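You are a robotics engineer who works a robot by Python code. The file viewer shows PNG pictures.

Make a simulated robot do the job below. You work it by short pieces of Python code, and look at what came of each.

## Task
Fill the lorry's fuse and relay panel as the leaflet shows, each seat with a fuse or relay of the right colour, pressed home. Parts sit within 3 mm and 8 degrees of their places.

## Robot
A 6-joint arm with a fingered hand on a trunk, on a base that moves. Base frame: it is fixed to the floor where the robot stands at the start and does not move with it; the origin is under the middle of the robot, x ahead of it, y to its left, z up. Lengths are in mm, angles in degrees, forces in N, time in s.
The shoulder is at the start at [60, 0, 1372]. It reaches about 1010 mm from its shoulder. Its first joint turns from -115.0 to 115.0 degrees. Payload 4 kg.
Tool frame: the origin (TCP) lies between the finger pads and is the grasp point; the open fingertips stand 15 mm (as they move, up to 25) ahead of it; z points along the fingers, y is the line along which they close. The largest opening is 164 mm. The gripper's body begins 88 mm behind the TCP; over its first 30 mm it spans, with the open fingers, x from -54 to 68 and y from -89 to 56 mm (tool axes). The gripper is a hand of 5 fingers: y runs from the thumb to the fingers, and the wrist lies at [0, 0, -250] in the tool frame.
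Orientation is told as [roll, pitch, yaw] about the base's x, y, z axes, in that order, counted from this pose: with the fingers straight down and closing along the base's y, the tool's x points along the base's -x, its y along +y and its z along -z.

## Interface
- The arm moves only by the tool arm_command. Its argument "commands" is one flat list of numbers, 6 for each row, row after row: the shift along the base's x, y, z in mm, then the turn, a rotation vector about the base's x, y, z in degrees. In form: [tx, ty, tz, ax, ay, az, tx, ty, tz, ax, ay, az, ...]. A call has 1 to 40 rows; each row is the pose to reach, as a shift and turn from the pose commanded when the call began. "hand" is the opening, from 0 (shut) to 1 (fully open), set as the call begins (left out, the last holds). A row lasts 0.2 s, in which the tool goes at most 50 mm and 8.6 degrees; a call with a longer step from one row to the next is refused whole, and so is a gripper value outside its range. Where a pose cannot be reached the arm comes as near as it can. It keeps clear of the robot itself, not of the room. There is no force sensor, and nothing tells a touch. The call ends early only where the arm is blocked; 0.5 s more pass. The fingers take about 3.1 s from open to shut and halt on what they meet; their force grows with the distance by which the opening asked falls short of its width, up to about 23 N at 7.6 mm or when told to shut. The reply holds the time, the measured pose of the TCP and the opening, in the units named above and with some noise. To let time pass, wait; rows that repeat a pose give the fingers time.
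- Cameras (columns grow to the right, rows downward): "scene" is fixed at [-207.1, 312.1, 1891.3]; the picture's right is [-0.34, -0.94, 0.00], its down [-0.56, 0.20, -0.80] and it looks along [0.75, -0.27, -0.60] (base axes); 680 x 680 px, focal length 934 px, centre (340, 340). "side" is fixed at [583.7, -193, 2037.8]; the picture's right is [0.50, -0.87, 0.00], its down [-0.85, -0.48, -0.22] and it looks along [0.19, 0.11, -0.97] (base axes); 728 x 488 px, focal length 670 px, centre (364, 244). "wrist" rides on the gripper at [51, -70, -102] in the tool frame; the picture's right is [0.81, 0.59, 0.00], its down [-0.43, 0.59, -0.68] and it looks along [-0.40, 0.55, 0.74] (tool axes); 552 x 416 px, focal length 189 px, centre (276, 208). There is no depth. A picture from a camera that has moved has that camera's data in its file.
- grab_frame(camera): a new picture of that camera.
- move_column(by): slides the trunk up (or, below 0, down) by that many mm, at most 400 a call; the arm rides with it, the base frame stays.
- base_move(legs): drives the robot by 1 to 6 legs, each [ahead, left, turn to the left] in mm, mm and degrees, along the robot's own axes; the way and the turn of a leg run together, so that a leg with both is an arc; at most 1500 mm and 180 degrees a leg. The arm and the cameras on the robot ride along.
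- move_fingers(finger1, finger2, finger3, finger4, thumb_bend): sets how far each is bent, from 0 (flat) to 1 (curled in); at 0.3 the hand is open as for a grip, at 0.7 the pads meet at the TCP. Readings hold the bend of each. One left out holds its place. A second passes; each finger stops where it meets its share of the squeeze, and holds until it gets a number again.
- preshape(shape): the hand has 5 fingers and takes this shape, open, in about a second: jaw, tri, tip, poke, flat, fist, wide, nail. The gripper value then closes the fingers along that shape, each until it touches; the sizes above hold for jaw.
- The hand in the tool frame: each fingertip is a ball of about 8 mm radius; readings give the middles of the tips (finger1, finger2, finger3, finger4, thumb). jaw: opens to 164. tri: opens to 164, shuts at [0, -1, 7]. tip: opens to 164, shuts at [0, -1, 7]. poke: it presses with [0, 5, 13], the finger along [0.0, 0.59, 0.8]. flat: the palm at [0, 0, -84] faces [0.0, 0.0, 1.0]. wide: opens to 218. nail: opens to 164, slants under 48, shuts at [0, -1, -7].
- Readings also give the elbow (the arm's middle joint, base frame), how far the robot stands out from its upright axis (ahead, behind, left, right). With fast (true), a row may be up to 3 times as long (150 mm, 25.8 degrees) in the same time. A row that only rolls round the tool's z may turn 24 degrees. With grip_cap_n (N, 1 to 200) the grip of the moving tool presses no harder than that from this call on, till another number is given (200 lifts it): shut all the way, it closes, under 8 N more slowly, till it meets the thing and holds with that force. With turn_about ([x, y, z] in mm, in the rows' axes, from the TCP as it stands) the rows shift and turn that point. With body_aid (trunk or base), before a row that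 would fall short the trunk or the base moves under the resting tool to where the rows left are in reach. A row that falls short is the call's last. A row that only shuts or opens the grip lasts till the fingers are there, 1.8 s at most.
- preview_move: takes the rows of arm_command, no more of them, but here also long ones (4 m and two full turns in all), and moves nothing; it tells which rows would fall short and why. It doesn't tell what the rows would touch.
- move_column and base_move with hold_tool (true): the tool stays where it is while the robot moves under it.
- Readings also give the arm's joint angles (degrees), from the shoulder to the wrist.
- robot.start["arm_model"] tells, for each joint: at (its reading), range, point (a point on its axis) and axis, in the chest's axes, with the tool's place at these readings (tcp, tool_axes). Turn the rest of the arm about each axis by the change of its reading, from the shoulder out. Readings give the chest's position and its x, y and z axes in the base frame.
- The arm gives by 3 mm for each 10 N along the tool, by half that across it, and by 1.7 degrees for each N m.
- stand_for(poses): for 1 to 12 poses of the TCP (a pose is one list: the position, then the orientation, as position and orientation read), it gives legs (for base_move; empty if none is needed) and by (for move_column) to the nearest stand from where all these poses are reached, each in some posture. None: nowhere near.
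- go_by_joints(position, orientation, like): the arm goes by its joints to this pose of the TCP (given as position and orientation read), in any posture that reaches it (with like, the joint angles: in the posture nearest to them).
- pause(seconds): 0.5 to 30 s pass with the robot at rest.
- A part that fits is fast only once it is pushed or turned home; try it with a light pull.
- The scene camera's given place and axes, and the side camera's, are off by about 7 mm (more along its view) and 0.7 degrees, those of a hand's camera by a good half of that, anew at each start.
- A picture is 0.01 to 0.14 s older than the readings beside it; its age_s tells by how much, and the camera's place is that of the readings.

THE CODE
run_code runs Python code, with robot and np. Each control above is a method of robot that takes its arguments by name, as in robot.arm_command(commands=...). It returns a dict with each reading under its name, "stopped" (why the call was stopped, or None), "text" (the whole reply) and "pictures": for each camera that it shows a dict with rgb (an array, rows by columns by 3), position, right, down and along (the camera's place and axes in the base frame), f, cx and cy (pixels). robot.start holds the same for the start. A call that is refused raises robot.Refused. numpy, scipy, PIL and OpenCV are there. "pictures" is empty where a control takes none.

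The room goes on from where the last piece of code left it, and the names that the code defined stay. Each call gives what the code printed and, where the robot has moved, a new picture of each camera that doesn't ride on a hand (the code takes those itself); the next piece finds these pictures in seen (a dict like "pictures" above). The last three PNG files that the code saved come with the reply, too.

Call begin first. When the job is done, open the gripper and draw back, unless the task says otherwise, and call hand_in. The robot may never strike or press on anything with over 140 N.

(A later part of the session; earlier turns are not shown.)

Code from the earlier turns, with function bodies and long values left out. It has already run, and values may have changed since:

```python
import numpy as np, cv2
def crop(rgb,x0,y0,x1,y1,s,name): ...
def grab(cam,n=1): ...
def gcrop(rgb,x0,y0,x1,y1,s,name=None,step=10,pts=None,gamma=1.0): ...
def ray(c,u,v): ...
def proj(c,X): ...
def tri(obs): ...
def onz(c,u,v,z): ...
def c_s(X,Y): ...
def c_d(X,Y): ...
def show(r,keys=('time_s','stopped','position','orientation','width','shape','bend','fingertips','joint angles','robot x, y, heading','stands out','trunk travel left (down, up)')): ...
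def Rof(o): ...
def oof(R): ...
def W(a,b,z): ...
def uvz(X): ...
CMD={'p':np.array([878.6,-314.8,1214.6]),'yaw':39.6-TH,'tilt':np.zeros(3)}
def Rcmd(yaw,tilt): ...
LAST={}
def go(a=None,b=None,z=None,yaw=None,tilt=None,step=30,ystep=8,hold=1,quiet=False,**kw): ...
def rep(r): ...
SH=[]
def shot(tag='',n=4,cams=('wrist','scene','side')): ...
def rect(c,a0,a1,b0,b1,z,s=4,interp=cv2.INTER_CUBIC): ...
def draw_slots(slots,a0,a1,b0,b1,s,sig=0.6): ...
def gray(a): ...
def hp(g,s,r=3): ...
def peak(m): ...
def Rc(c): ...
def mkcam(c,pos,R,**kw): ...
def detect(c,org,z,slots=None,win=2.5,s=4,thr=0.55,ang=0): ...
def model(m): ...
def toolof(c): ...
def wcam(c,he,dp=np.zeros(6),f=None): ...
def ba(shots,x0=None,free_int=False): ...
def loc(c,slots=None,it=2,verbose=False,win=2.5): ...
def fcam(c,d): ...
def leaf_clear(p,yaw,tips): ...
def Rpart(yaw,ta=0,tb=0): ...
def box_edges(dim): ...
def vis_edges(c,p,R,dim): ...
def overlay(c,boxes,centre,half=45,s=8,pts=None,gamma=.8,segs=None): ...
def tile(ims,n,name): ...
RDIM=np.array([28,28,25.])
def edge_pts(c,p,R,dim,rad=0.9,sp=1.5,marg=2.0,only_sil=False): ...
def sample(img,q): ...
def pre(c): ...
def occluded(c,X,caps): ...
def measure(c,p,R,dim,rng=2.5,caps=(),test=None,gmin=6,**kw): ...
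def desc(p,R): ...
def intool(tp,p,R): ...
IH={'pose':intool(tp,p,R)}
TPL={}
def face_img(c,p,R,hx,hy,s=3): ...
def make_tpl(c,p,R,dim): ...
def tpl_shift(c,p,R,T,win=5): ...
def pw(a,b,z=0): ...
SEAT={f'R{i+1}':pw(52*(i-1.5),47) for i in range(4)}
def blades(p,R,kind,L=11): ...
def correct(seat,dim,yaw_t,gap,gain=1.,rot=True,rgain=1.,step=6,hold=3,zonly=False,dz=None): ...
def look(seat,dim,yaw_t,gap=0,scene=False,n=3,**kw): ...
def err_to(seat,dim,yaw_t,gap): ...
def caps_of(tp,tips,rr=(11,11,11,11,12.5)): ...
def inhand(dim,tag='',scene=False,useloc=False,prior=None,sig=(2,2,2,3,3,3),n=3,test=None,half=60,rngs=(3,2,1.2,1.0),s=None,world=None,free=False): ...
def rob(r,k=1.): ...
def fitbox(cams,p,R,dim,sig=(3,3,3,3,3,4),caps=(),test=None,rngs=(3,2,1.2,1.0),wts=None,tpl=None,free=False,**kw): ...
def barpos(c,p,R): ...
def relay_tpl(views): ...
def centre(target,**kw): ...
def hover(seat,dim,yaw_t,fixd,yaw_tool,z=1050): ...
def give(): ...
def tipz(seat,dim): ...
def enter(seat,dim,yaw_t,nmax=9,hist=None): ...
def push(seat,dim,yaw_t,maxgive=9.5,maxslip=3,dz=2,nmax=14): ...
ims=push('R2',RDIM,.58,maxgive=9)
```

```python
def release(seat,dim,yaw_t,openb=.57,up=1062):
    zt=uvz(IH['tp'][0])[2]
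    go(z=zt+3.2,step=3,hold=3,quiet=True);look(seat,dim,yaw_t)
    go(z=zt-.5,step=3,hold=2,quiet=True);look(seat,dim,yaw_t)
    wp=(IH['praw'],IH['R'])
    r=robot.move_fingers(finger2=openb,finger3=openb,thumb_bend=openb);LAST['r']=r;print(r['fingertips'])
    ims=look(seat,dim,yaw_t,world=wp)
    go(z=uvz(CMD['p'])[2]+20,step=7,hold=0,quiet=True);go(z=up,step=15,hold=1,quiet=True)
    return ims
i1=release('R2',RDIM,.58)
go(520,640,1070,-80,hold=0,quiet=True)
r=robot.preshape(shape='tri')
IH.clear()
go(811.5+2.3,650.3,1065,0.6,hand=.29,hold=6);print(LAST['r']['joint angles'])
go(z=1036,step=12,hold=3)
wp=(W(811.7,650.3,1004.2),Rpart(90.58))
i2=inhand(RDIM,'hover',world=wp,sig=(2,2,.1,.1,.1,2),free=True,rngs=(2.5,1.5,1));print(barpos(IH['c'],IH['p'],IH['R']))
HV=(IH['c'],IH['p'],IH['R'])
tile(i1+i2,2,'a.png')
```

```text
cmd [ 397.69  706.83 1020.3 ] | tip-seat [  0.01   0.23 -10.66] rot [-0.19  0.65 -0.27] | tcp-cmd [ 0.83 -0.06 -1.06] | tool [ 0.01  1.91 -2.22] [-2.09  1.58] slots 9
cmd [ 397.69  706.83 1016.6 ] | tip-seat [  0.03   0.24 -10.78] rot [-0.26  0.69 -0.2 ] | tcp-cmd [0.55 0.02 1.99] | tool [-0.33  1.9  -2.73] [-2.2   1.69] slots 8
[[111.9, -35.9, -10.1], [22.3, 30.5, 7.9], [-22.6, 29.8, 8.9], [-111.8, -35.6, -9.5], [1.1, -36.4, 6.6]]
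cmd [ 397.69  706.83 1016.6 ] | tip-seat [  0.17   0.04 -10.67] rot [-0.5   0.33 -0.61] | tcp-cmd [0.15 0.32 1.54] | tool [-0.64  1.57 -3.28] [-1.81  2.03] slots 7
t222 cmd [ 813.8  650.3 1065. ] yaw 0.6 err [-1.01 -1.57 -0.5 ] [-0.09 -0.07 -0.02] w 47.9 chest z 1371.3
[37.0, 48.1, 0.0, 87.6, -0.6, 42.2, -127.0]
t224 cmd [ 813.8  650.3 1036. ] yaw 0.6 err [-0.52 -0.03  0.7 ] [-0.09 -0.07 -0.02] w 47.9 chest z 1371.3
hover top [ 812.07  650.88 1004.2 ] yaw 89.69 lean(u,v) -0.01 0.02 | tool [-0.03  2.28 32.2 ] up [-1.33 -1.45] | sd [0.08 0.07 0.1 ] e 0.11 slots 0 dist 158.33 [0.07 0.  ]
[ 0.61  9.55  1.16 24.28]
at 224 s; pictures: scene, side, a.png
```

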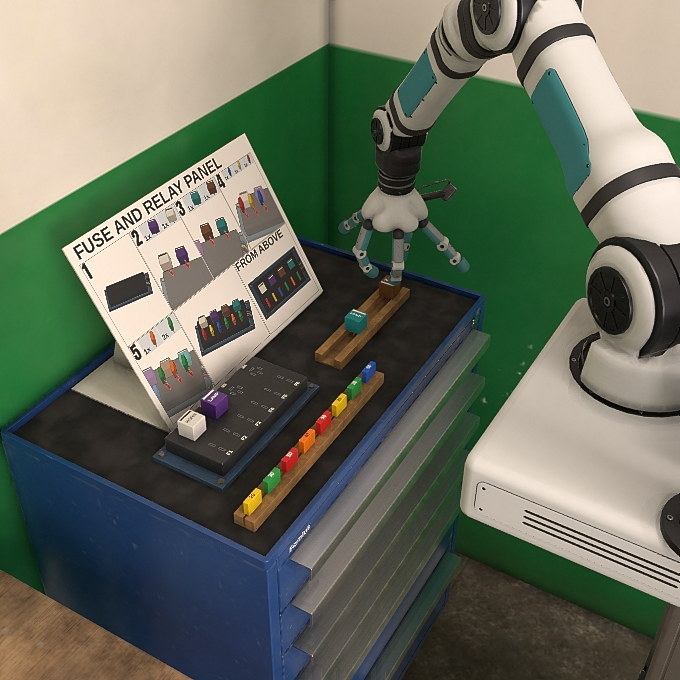

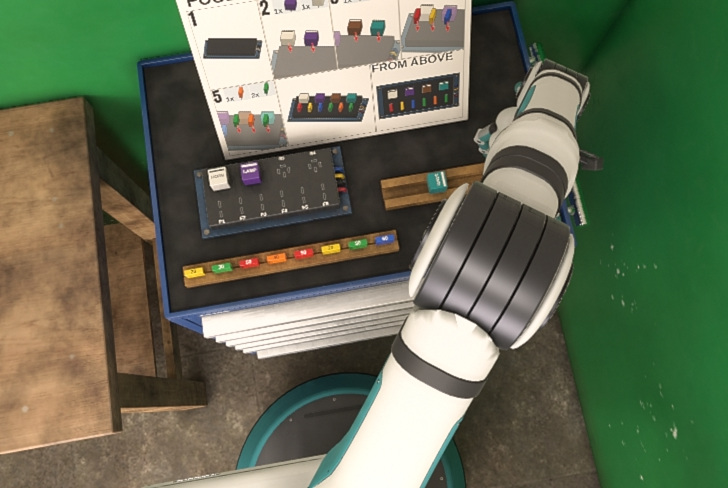

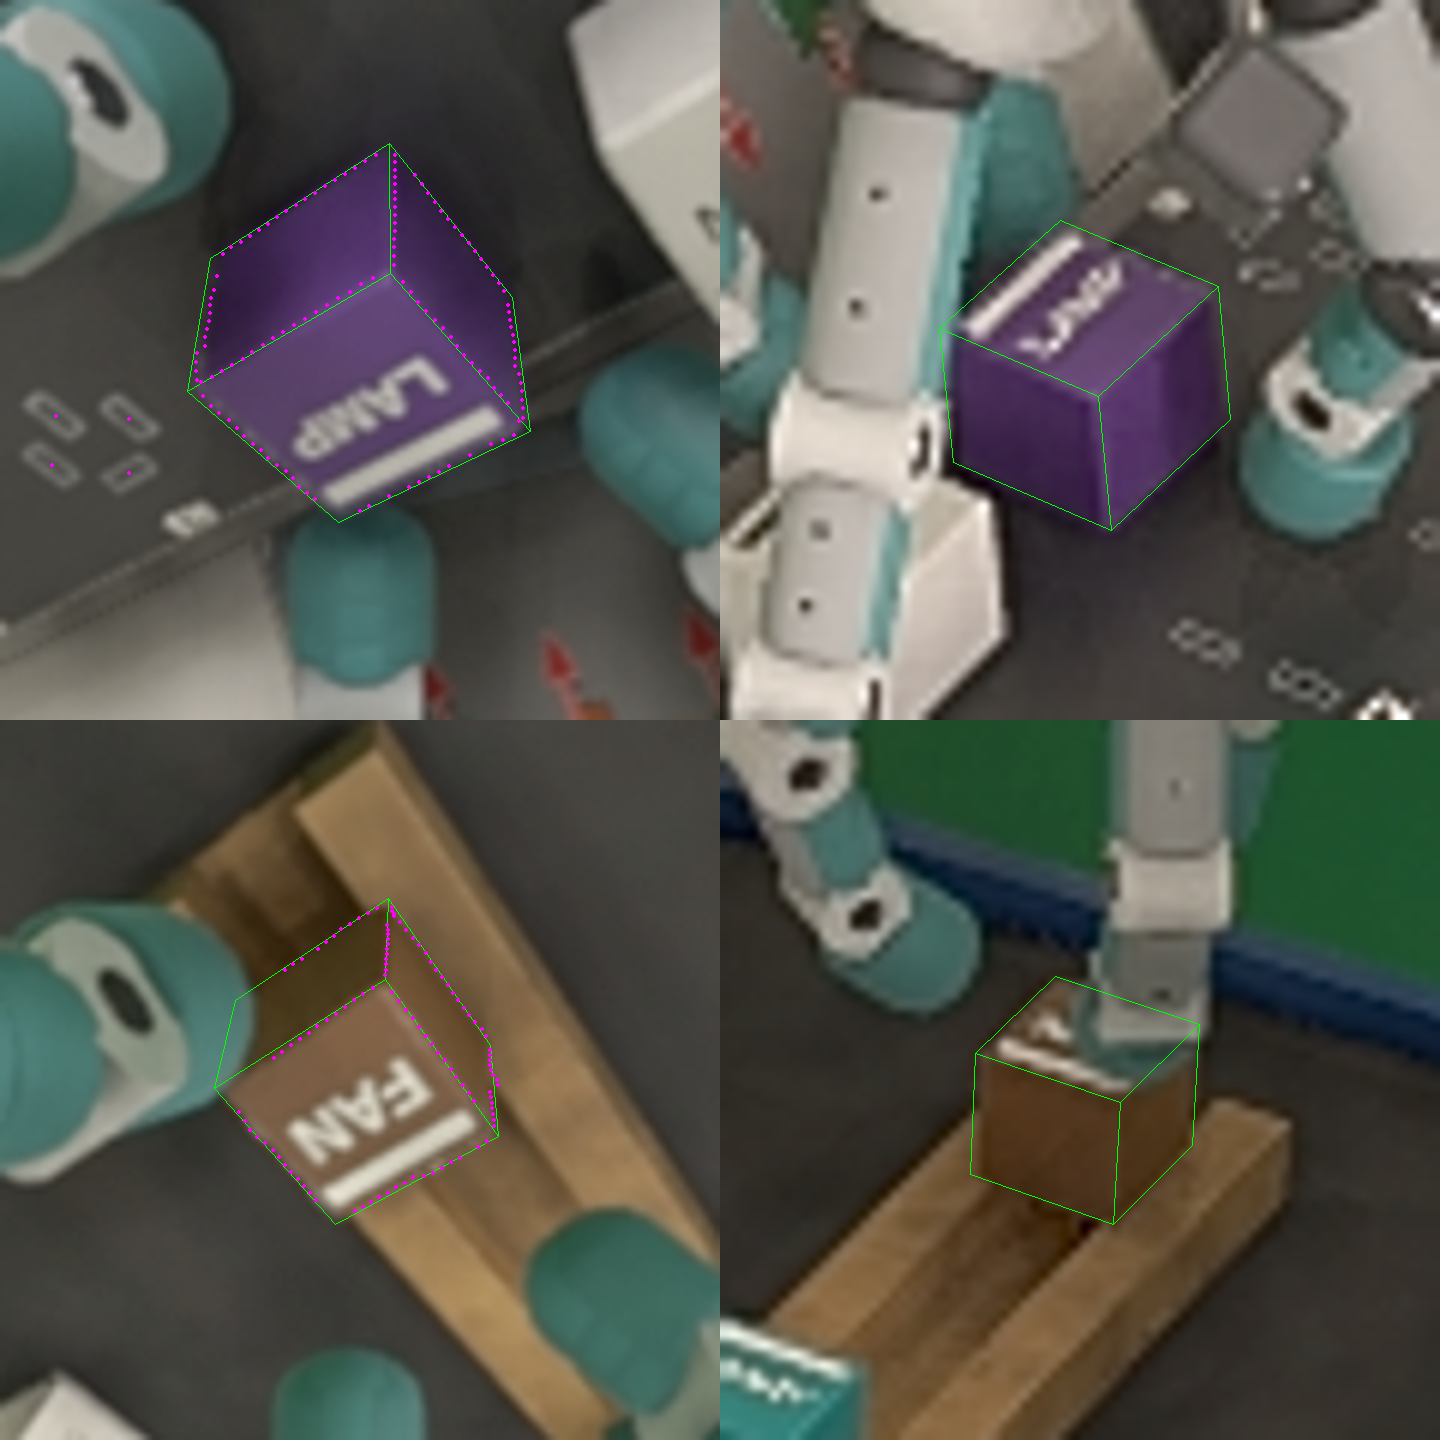

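```python
go(809.8,650.6,1036,0.6,tilt=[0,0,0],hold=2)
go(z=999,step=10,hold=3)
i1=inhand(RDIM,'down',world=wp,sig=(2,2,.1,.1,.1,2),free=True,rngs=(2.5,1.5,1))
TPL['brown']=relay_tpl([HV,(IH['c'],IH['p'],IH['R'])]);IH['tpl']=TPL['brown']
i1=inhand(RDIM,'down',world=wp,sig=(2,2,.1,.1,.1,2),free=True,s=SH[-1])
if np.linalg.norm(IH['pose'][0][:2]-[0,-2.3])>.8:
    centre(np.array([0,-2.3]));i1=inhand(RDIM,'centred',world=wp,sig=(2,2,.1,.1,.1,2),free=True)
r=go(hand=0.09,hold=7);print(r['bend'],r['fingertips'])
i2=inhand(RDIM,'shut')
tile(i1+i2,2,'a.png')
```

```text
t224 cmd [ 809.8  650.6 1036. ] yaw 0.6 err [-1.29  0.48  2.2 ] [-0.2 -0.  -0.1] w 47.9 chest z 1371.3
t226 cmd [809.8 650.6 999. ] yaw 0.6 err [-1.42  0.33  1.6 ] [-0.2 -0.  -0.1] w 47.9 chest z 1371.3
down top [ 812.8   650.75 1004.19] yaw 91.01 lean(u,v) 0.01 0.02 | tool [ 0.47 -3.06 -3.56] up [ 0.07 -0.01] | sd [0.09 0.07 0.1 ] e 0.13 slots 0 dist 126.76 [-0.6  0. ]
tpl top [ 812.01  652.01 1004.2 ] yaw 90.83 lean(u,v) -0.02 0.02 [ 0.05  9.5   0.03 23.62]
tpl top [ 811.12  651.4  1004.19] yaw 90.86 lean(u,v) 0.01 0.01 [-0.02  9.5  -0.06 24.  ]
down top [ 811.2   651.74 1004.23] yaw 90.87 lean(u,v) 0.02 0.14 | tool [-0.54 -1.47 -3.61] up [-0.05 -0.02] | sd [0.07 0.06 0.1 ] e 0.23 slots 0 dist 127.94 [0.16 0.1 ]
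t227 cmd [808.96 651.13 999.  ] yaw 0.6 err [-0.58 -0.2   1.5 ] [-0.2 -0.  -0.1] w 47.9 chest z 1371.3
centred top [ 811.21  651.74 1004.24] yaw 90.92 lean(u,v) 0.01 0.15 | tool [-0.53 -1.47 -3.62] up [-0.06 -0.02] | sd [0.07 0.06 0.1 ] e 0.21 slots 0 dist 127.93 [0.16 0.11]
t229 cmd [808.96 651.13 999.  ] yaw 0.6 err [-0.49 -0.4   2.1 ] [-0.2 -0.  -0.1] w 29.8 chest z 1371.3
[0.27, 0.64, 0.65, 0.24, 0.63] [[89.6, -28.9, 4.8], [11.0, 16.6, 6.8], [-11.1, 16.8, 5.2], [-93.5, -30.8, 3.8], [0.3, -20.3, 6.5]]
shut top [ 811.92  651.74 1005.33] yaw 91.74 lean(u,v) 1.08 1.14 | tool [-0.56 -1.83 -5.8 ] up [-0.99 -1.04] | sd [0.15 0.11 0.21] e 0.13 slots 0 dist 126.10 []
at 229 s; pictures: scene, side, a.png
```

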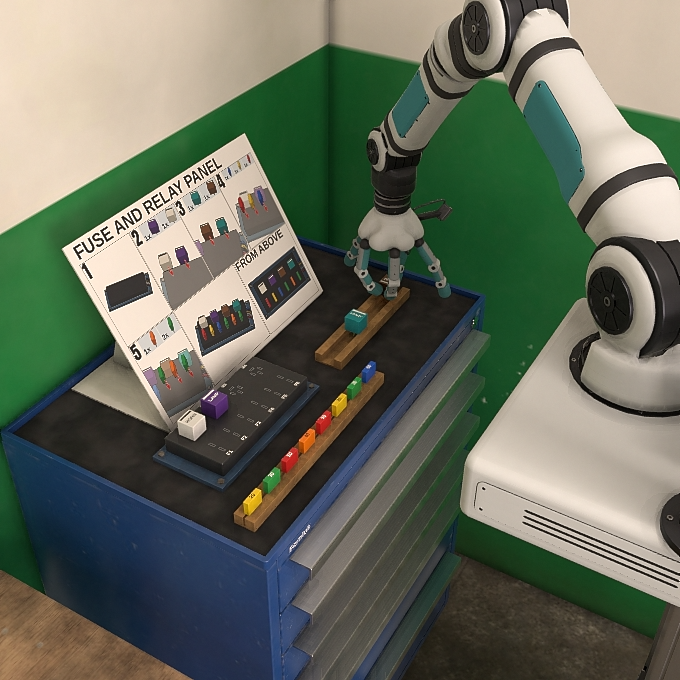

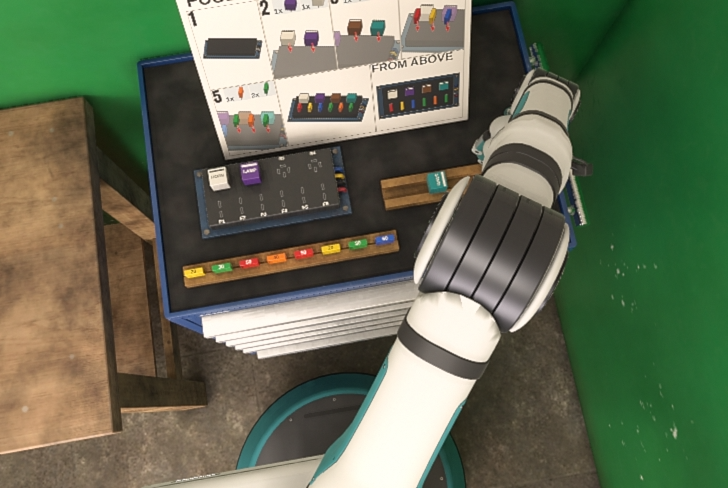

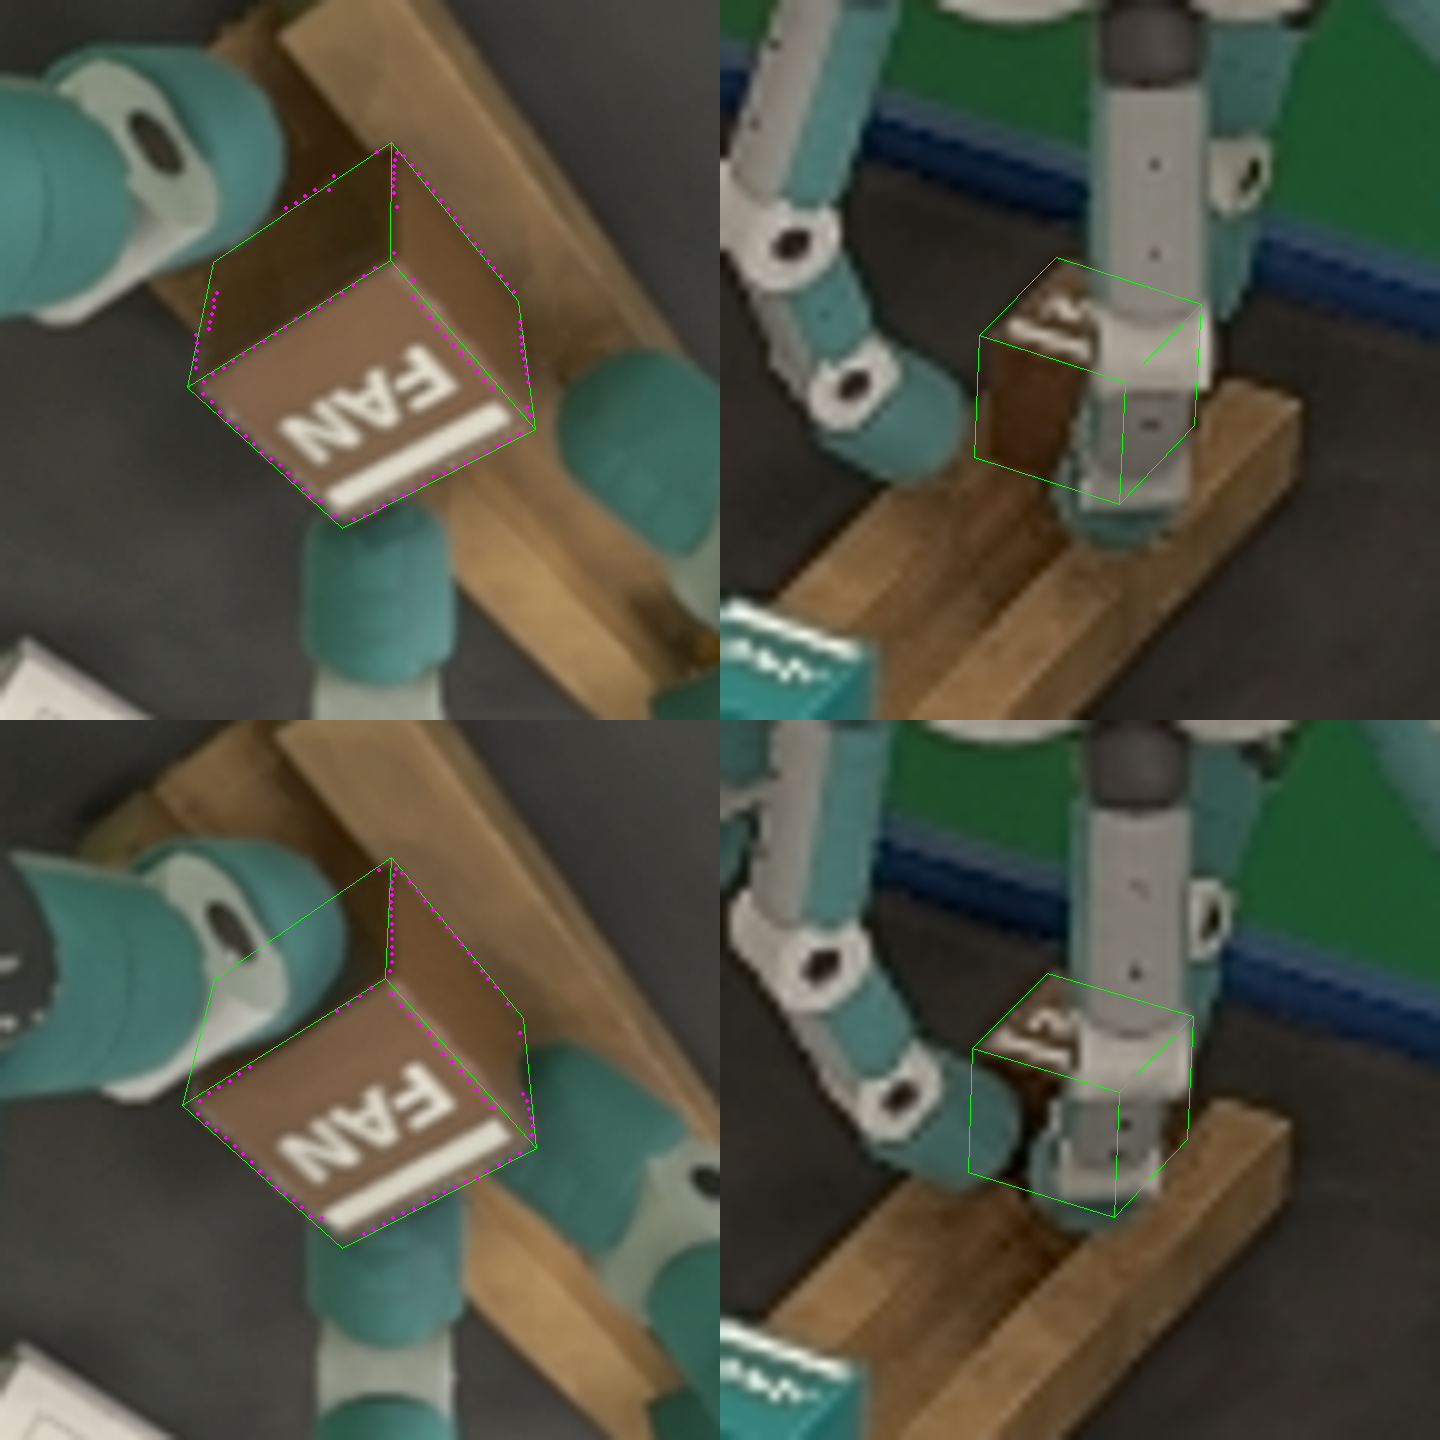

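```python
def flat14():
    for i in range(3):
        r=robot.move_fingers(finger1=0,finger4=0)
        if max(r['bend'][0],r['bend'][3])<.04: break
    r=robot.pause(seconds=.5);LAST['r']=r;print(r['bend'],r['fingertips'])
def depthcheck(dim,poses):
    ims=[];ds=[]
    for p in poses:
        go(*p,hold=4,quiet=True)
        inhand(dim,'w',useloc=True,n=6);d0=IH['dist']
        ims+=inhand(dim,'w+s',useloc=True,s=SH[-1],scene=True,free=True);ds.append(IH['dist']);print('dray',IH['dist']-d0)
    return ds,ims
go(z=1018,step=5,hold=0,quiet=True);r=go(z=1045,step=12,hold=1);flat14()
go(z=1065,step=12,hold=1,quiet=True)
i1=inhand(RDIM,'lifted')
go(620,630,1068,-35,step=25,hold=0,quiet=True)
ds,ims=depthcheck(RDIM,[(465,650,1052,-35),(465,650,1052,-45)])
tile(ims,2,'a.png')
```

```text
t232 cmd [ 808.96  651.13 1045.  ] yaw 0.6 err [0.5 1.9 2.6] [-0.2 -0.  -0.1] w 28.6 chest z 1371.3
[0.09, 0.64, 0.65, 0.03, 0.63] [[110.5, -35.5, -9.5], [13.0, 16.8, 6.1], [-12.4, 16.6, 4.8], [-110.9, -36.7, -9.5], [0.3, -20.3, 6.5]]
lifted top [ 814.54  652.84 1072.35] yaw 91.20 lean(u,v) 1.20 0.10 | tool [-0.7  -2.41 -5.28] up [ 0.08 -1.2 ] | sd [0.17 0.13 0.24] e 0.16 slots 0 dist 126.25 []
w top [ 468.76  646.59 1058.02] yaw 56.38 lean(u,v) 1.60 0.34 | tool [-0.52 -2.84 -5.87] up [-0.73 -1.18] | sd [0.07 0.17 0.2 ] e 0.13 slots 7 dist 125.51 []
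w+s top [ 468.57  647.2  1057.23] yaw 56.35 lean(u,v) 1.76 0.32 | tool [-0.92 -2.34 -5.09] up [-0.81 -1.33] | sd [0.04 0.09 0.11] e 0.13 slots 7 dist 126.52 [0.13 0.21 0.2 ]
dray 1.0124044246451405
w top [ 468.21  646.91 1058.49] yaw 46.52 lean(u,v) 1.25 -0.13 | tool [-0.48 -2.91 -6.  ] up [-0.93 -0.84] | sd [0.04 0.18 0.2 ] e 0.13 slots 10 dist 125.36 []
w+s top [ 468.08  647.95 1057.27] yaw 46.43 lean(u,v) 1.17 0.01 | tool [-1.11 -2.09 -4.78] up [-0.98 -0.68] | sd [0.04 0.12 0.13] e 0.14 slots 10 dist 126.96 [0.24 0.11 0.31]
dray 1.6028762847020772
at 242 s; pictures: scene, side, a.png
```

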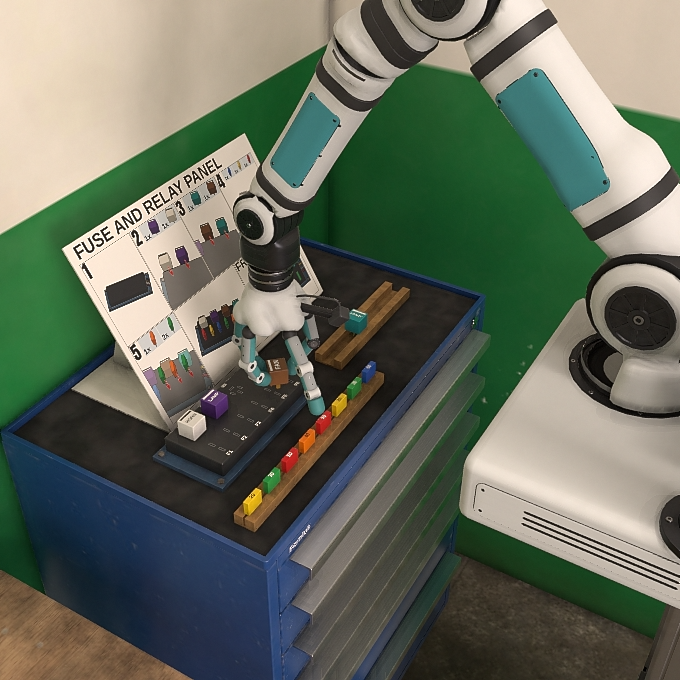

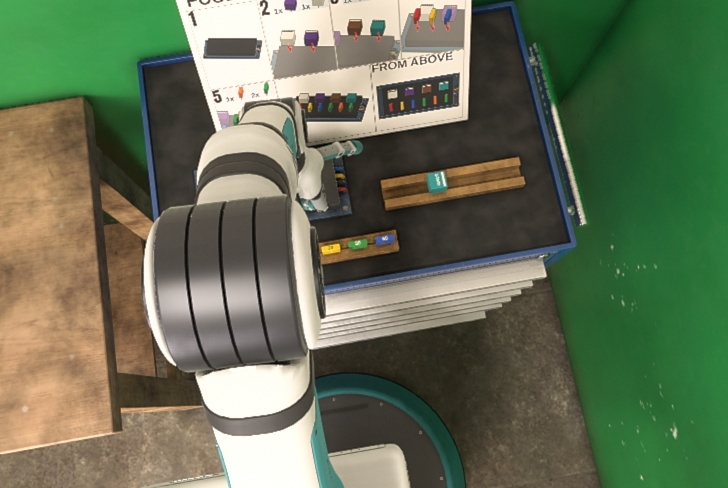

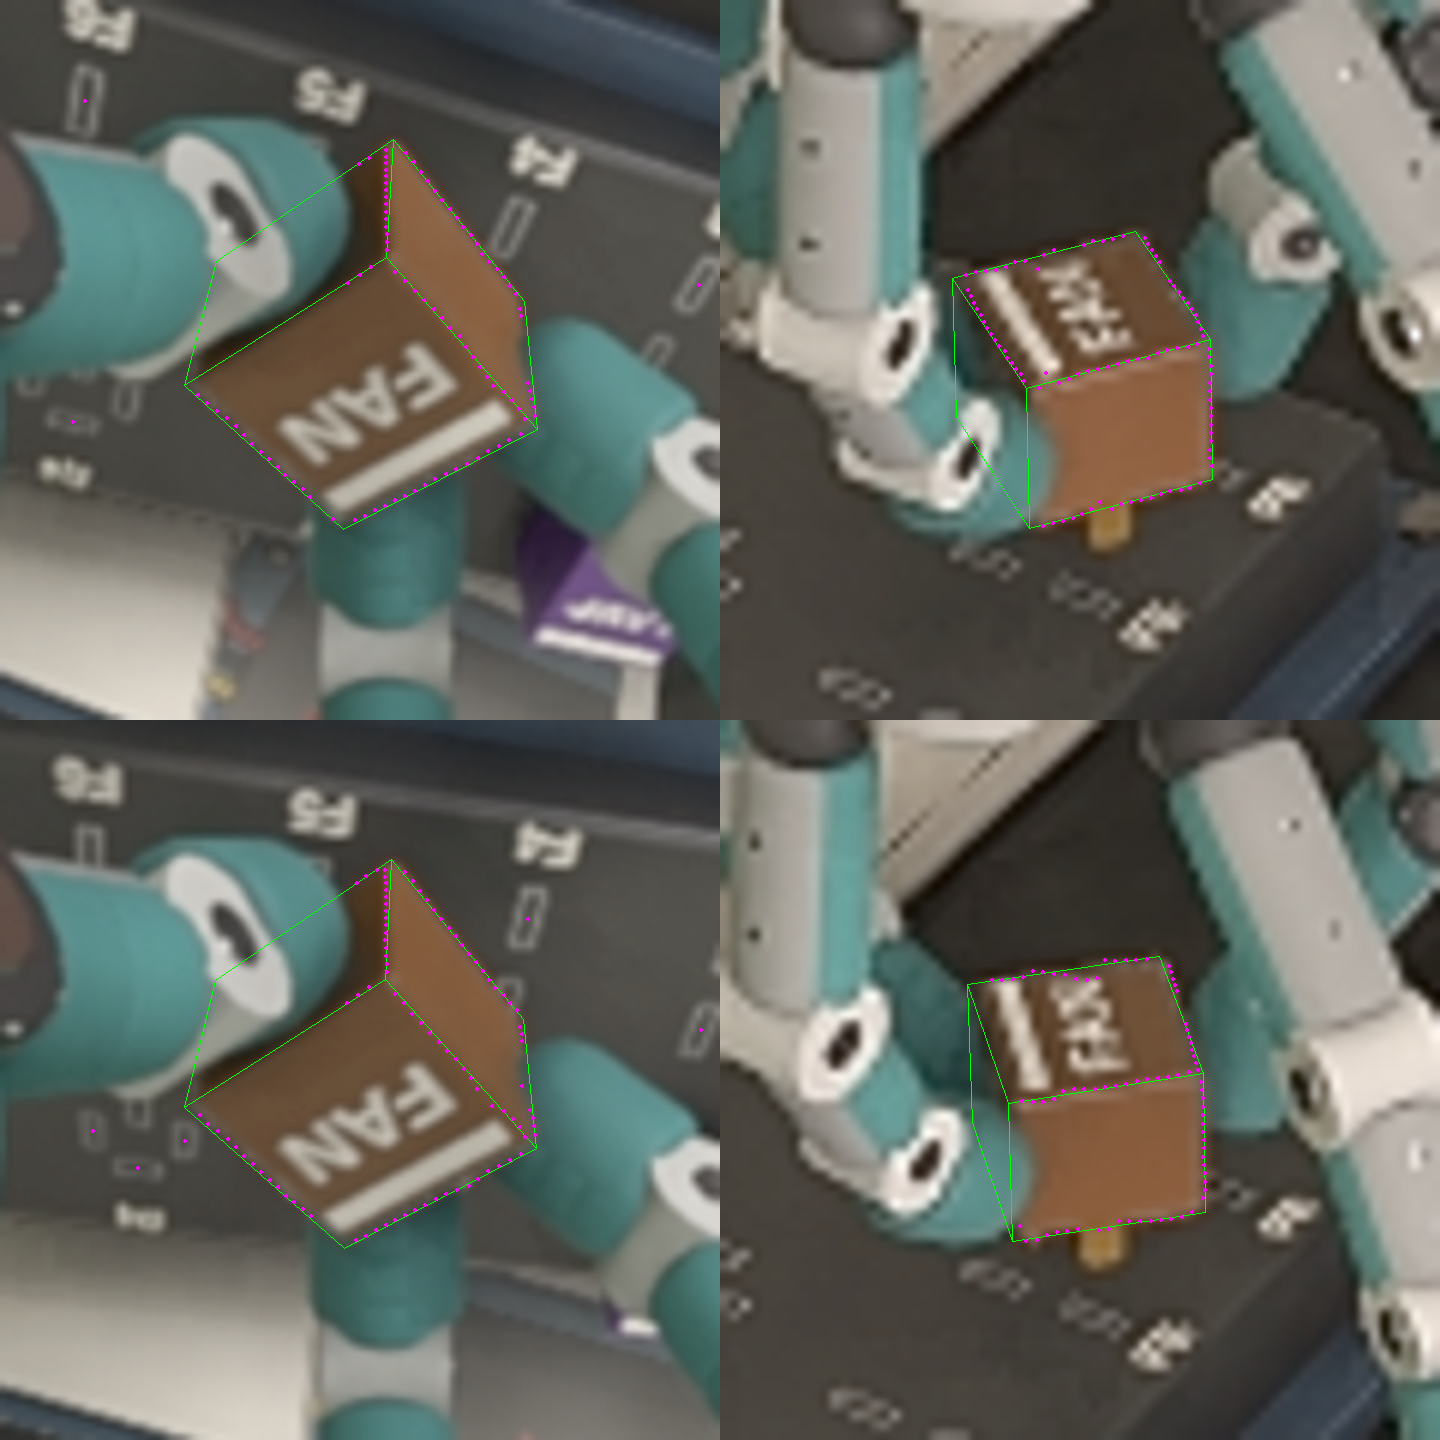

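```python
def hover(seat,dim,yaw_t,fixd,yaw_tool,z=1050):
    Rt=Rcmd(yaw_tool,CMD['tilt']);q=uvz(SEAT[seat]-Rt@IH['pose'][0]);go(q[0],q[1],z,yaw_tool,step=20,hold=3,quiet=True)
    IH['dray']=0;s=shot('',3,cams=('wrist','scene'));setd(seat,dim,yaw_t,fixd,s)
    correct(seat,dim,yaw_t,9,rgain=.9)
    setd(seat,dim,yaw_t,fixd,shot('',3,cams=('wrist','scene')));correct(seat,dim,yaw_t,5.5,rgain=.6,gain=.8)
    hist=[]
    for i in range(2):
        ims=setd(seat,dim,yaw_t,fixd,shot('',4,cams=('wrist','scene')))
        e=err_to(seat,dim,yaw_t,0)[0];q=uvz(CMD['p']);hist.append(q[:2]+e[:2])
        if i==0: go(*(q[:2]+.6*e[:2]),q[2]+e[2]+3.8,hold=3,quiet=True)
    print('dray',IH['dray']);return hist[:-1],ims
import io,contextlib
def setd(seat,dim,yaw_t,fixd,s):
    with contextlib.redirect_stdout(io.StringIO()): look(seat,dim,yaw_t,s=s)
    IH['dray']=fixd-IH['dist'];return look(seat,dim,yaw_t,s=s)
hist,i1=hover('R3',RDIM,.58,126.75,-89.4-.8)
ok,i2=enter('R3',RDIM,.58,hist=hist)
if ok: i2=push('R3',RDIM,.58,maxgive=9)
tile(i1+i2,2,'a.png')
```

```text
cmd [ 449.65  711.85 1050.  ] | tip-seat [-0.97  0.62 23.98] rot [0.89 0.71 0.53] | tcp-cmd [-0.41  0.16 -0.11] | tool [-0.91 -2.29 -5.15] [-0.72 -0.73] slots 8
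cmd [ 450.29  711.67 1034.99] | tip-seat [ 1.27 -0.28  9.01] rot [-0.63  0.3  -0.05] | tcp-cmd [ 0.93  0.37 -0.15] | tool [-0.47 -2.96 -6.12] [-0.7  -0.19] slots 8
cmd [ 449.18  711.69 1032.2 ] | tip-seat [0.12 0.25 5.91] rot [ 0.24  0.11 -0.05] | tcp-cmd [ 0.79  0.35 -0.35] | tool [-0.57 -2.81 -5.88] [-0.75 -0.4 ] slots 7
cmd [ 449.1   711.54 1030.08] | tip-seat [-0.35  0.04  4.13] rot [ 0.09 -0.05 -0.03] | tcp-cmd [ 0.31  0.36 -0.04] | tool [-0.62 -2.72 -5.77] [-0.66 -0.39] slots 8
dray 1.0645930260023562
cmd [ 449.25  711.47 1028.78] | tip-seat [-0.02 -0.5   2.94] rot [0.13 0.02 0.09] | tcp-cmd [ 0.46 -0.21  0.18] | tool [-0.68 -2.64 -5.66] [-0.65 -0.42] slots 7
cmd [ 449.26  711.64 1027.48] | tip-seat [-0.68 -0.45  2.1 ] rot [ 0.11  0.04 -0.24] | tcp-cmd [-0.01 -0.09  0.35] | tool [-0.51 -2.88 -5.96] [-0.78 -0.43] slots 6
cmd [ 449.43  711.75 1026.18] | tip-seat [ 0.75 -0.47  0.76] rot [ 0.   -0.19 -0.1 ] | tcp-cmd [ 0.93 -0.37  0.58] | tool [-0.68 -2.65 -5.68] [-0.52 -0.33] slots 7
cmd [ 449.28  711.84 1025.18] | tip-seat [-0.25 -0.19 -0.08] rot [ 0.19  0.12 -0.18] | tcp-cmd [ 0.46 -0.07  0.45] | tool [-0.51 -2.89 -5.97] [-0.8  -0.44] slots 7
cmd [ 449.28  711.84 1024.18] | tip-seat [-0.42 -0.15 -0.79] rot [ 0.8   0.37 -0.17] | tcp-cmd [ 0.48 -0.26  0.57] | tool [-0.48 -3.03 -6.14] [-1.06 -1.  ] slots 7
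cmd [ 449.28  711.84 1023.18] | tip-seat [-0.38 -0.06 -1.3 ] rot [ 1.17  0.56 -0.08] | tcp-cmd [ 0.57 -0.42  1.07] | tool [-0.54 -3.01 -6.13] [-1.21 -1.33] slots 7
cmd [ 449.28  711.84 1022.18] | tip-seat [-0.43 -0.   -2.16] rot [ 1.41  0.68 -0.  ] | tcp-cmd [ 0.59 -0.48  1.12] | tool [-0.56 -3.03 -6.21] [-1.37 -1.49] slots 8
cmd [ 449.28  711.84 1021.18] | tip-seat [-0.35 -0.05 -2.86] rot [ 0.85 -0.21  0.01] | tcp-cmd [ 0.2  -0.22  1.3 ] | tool [-0.47 -3.01 -6.34] [-0.58 -1.04] slots 8
entered
cmd [ 449.28  711.84 1019.18] | tip-seat [-0.36  0.05 -3.45] rot [ 0.49 -0.15  0.05] | tcp-cmd [0.17 0.05 2.72] | tool [-0.51 -2.95 -6.34] [-0.55 -0.67] slots 8
cmd [ 449.28  711.84 1017.18] | tip-seat [-0.28 -0.   -4.31] rot [ 0.87 -0.51  0.21] | tcp-cmd [ 0.06 -0.14  3.68] | tool [-0.49 -3.04 -6.51] [-0.25 -1.04] slots 9
cmd [ 449.28  711.84 1015.18] | tip-seat [-0.31 -0.04 -4.96] rot [0.7  0.1  0.16] | tcp-cmd [ 0.36 -0.02  4.86] | tool [-0.54 -3.1  -6.68] [-0.79 -0.83] slots 9
cmd [ 449.28  711.84 1013.18] | tip-seat [-0.4  -0.14 -5.5 ] rot [0.5  0.39 0.17] | tcp-cmd [0.48 0.16 6.03] | tool [-0.52 -3.26 -6.97] [-1.13 -0.74] slots 9
cmd [ 449.28  711.84 1011.18] | tip-seat [-0.3   0.01 -6.16] rot [ 0.11 -0.24  0.34] | tcp-cmd [0.14 0.46 7.25] | tool [-0.56 -3.18 -7.09] [-0.45 -0.38] slots 9
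cmd [ 449.28  711.84 1009.18] | tip-seat [-0.17 -0.07 -9.86] rot [-0.22 -0.36  0.41] | tcp-cmd [0.22 0.7  5.5 ] | tool [-0.55 -3.32 -7.13] [-0.48 -0.27] slots 8
cmd [ 449.28  711.84 1007.18] | tip-seat [ -0.15   0.2  -10.38] rot [-0.14 -0.02  0.37] | tcp-cmd [0.25 0.77 6.9 ] | tool [-0.74 -3.15 -7.21] [-0.82 -0.33] slots 7
cmd [ 449.28  711.84 1005.18] | tip-seat [ -0.33   0.12 -10.57] rot [-0.16  1.31  0.26] | tcp-cmd [0.63 0.93 8.3 ] | tool [-1.03 -3.39 -7.6 ] [-2.13 -0.33] slots 9
cmd [ 449.28  711.84 1003.18] | tip-seat [ -0.4   -0.06 -10.54] rot [-0.42  1.4   0.23] | tcp-cmd [ 0.62  0.94 10.16] | tool [-1.03 -3.41 -7.76] [-2.2  -0.03] slots 8
give limit
[[110.5, -35.5, -9.5], [10.4, 15.3, 5.3], [-11.0, 16.0, 4.6], [-110.9, -36.7, -9.5], [-0.2, -22.0, 5.4]]
at 259 s; pictures: scene, side, a.png
```

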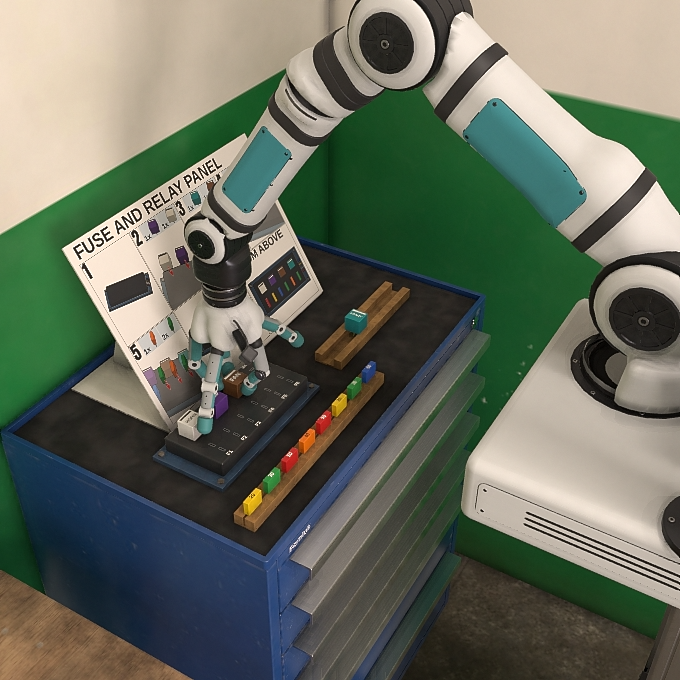

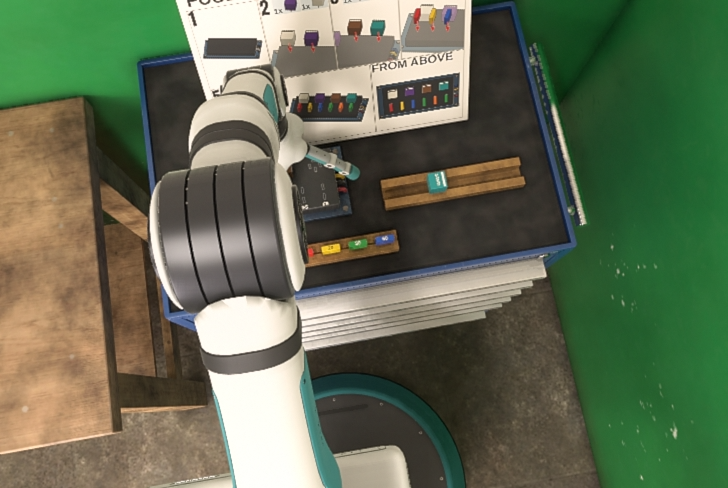

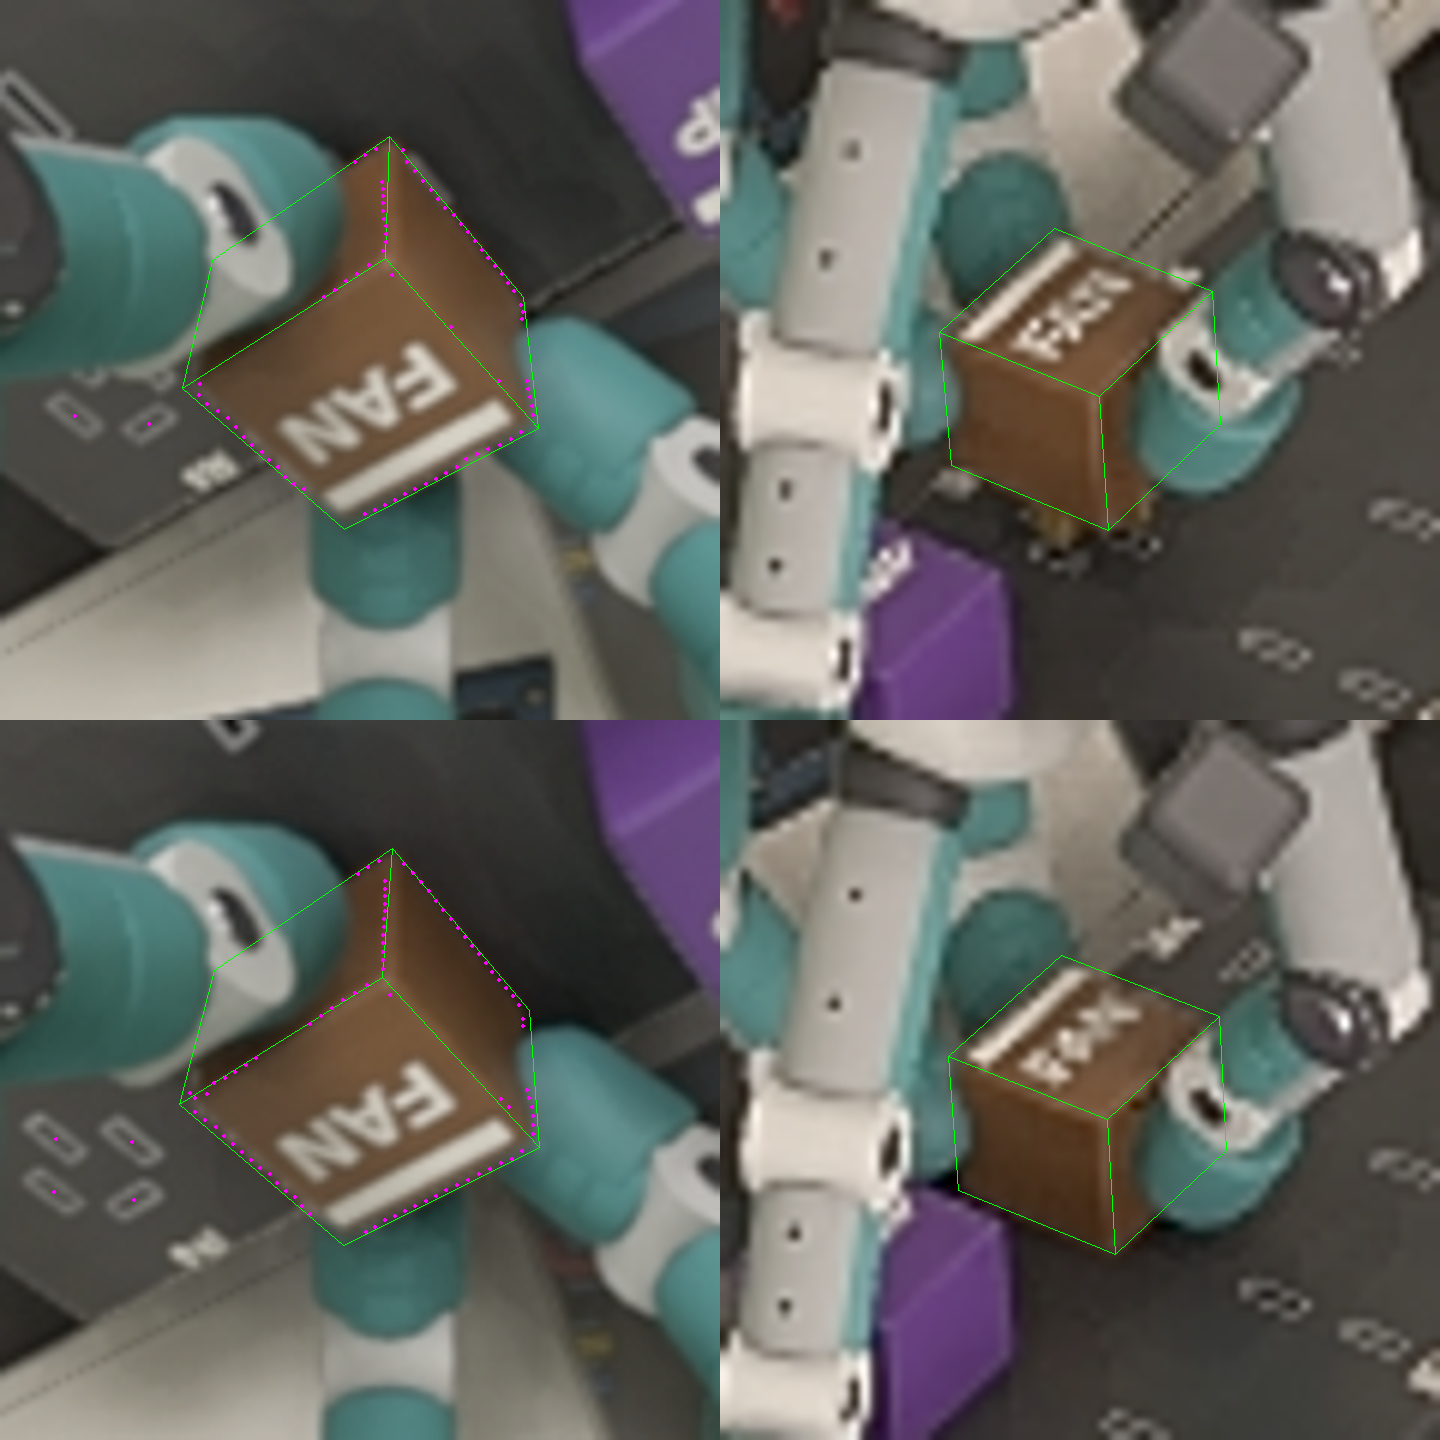

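```python
i1=release('R3',RDIM,.58)
go(560,640,1070,-110,tilt=[0,0,0],hold=0,quiet=True)
r=robot.preshape(shape='tri')
IH.clear();IH['tpl']=TPL['teal']
go(698.5,649.1,1060,-179.4,hand=.29,hold=6);print(LAST['r']['joint angles'],LAST['r']['bend'])
go(z=1030,step=12,hold=3)
wp=(W(696.2,649.1,1004.2),Rpart(-89.42))
i2=inhand(RDIM,'hover',world=wp,sig=(2,2,.1,.1,.1,2),free=True,useloc=True)
print(leaf_clear(W(698.5,649.1,999),-179.4,LAST['r']['fingertips']))
go(z=999,step=8,hold=3)
i2=inhand(RDIM,'down',world=wp,sig=(2,2,.1,.1,.1,2),free=True,useloc=True)
tile(i1+i2,2,'a.png')
```

```text
cmd [ 449.28  711.84 1016.54] | tip-seat [ -0.26  -0.09 -10.5 ] rot [-0.24  1.23  0.07] | tcp-cmd [ 0.61  0.5  -1.41] | tool [-1.04 -3.1  -6.03] [-2.04 -0.23] slots 8
cmd [ 449.28  711.84 1012.84] | tip-seat [ -0.4   -0.13 -10.38] rot [-0.18  1.4   0.13] | tcp-cmd [0.72 0.62 1.85] | tool [-0.91 -3.3  -6.58] [-2.18 -0.23] slots 9
[[110.5, -35.5, -9.5], [19.7, 27.6, 6.5], [-22.0, 28.3, 5.7], [-110.9, -36.7, -9.5], [0.1, -37.0, 5.5]]
cmd [ 449.28  711.84 1012.84] | tip-seat [ -0.35  -0.45 -10.04] rot [-0.34  0.98 -0.23] | tcp-cmd [0.78 0.51 1.08] | tool [-0.66 -3.42 -7.7 ] [-1.8  -0.06] slots 5
t271 cmd [ 698.5  649.1 1060. ] yaw -179.4 err [ 0.37 -1.52  1.7 ] [-0.   0.1 -0.1] w 48.8 chest z 1373.5
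[27.7, 42.4, 0.0, 99.6, 0.3, 38.0, 61.6] [0.0, 0.59, 0.58, 0.0, 0.58]
t272 cmd [ 698.5  649.1 1030. ] yaw -179.4 err [1.3  0.56 0.3 ] [-0.   0.2 -0.1] w 48.8 chest z 1373.5
hover top [ 695.81  650.41 1004.19] yaw -89.17 lean(u,v) 0.05 0.07 | tool [-0.64 -3.78 25.32] up [ 0.08 -0.1 ] | sd [0.06 0.05 0.1 ] e 0.14 slots 0 dist 150.16 [-0.1  -0.27]
10.18527072932736
t274 cmd [698.5 649.1 999. ] yaw -179.4 err [ 0.29 -0.04  1.4 ] [-0.   0.2 -0.1] w 48.8 chest z 1371.1
down top [ 695.85  650.73 1004.21] yaw -89.39 lean(u,v) 0.01 -0.01 | tool [ 0.23 -3.33 -5.74] up [-0.01 -0.19] | sd [0.07 0.06 0.1 ] e 0.11 slots 0 dist 125.07 [-0.21 -0.2 ]
at 274 s; pictures: scene, side, a.png
```

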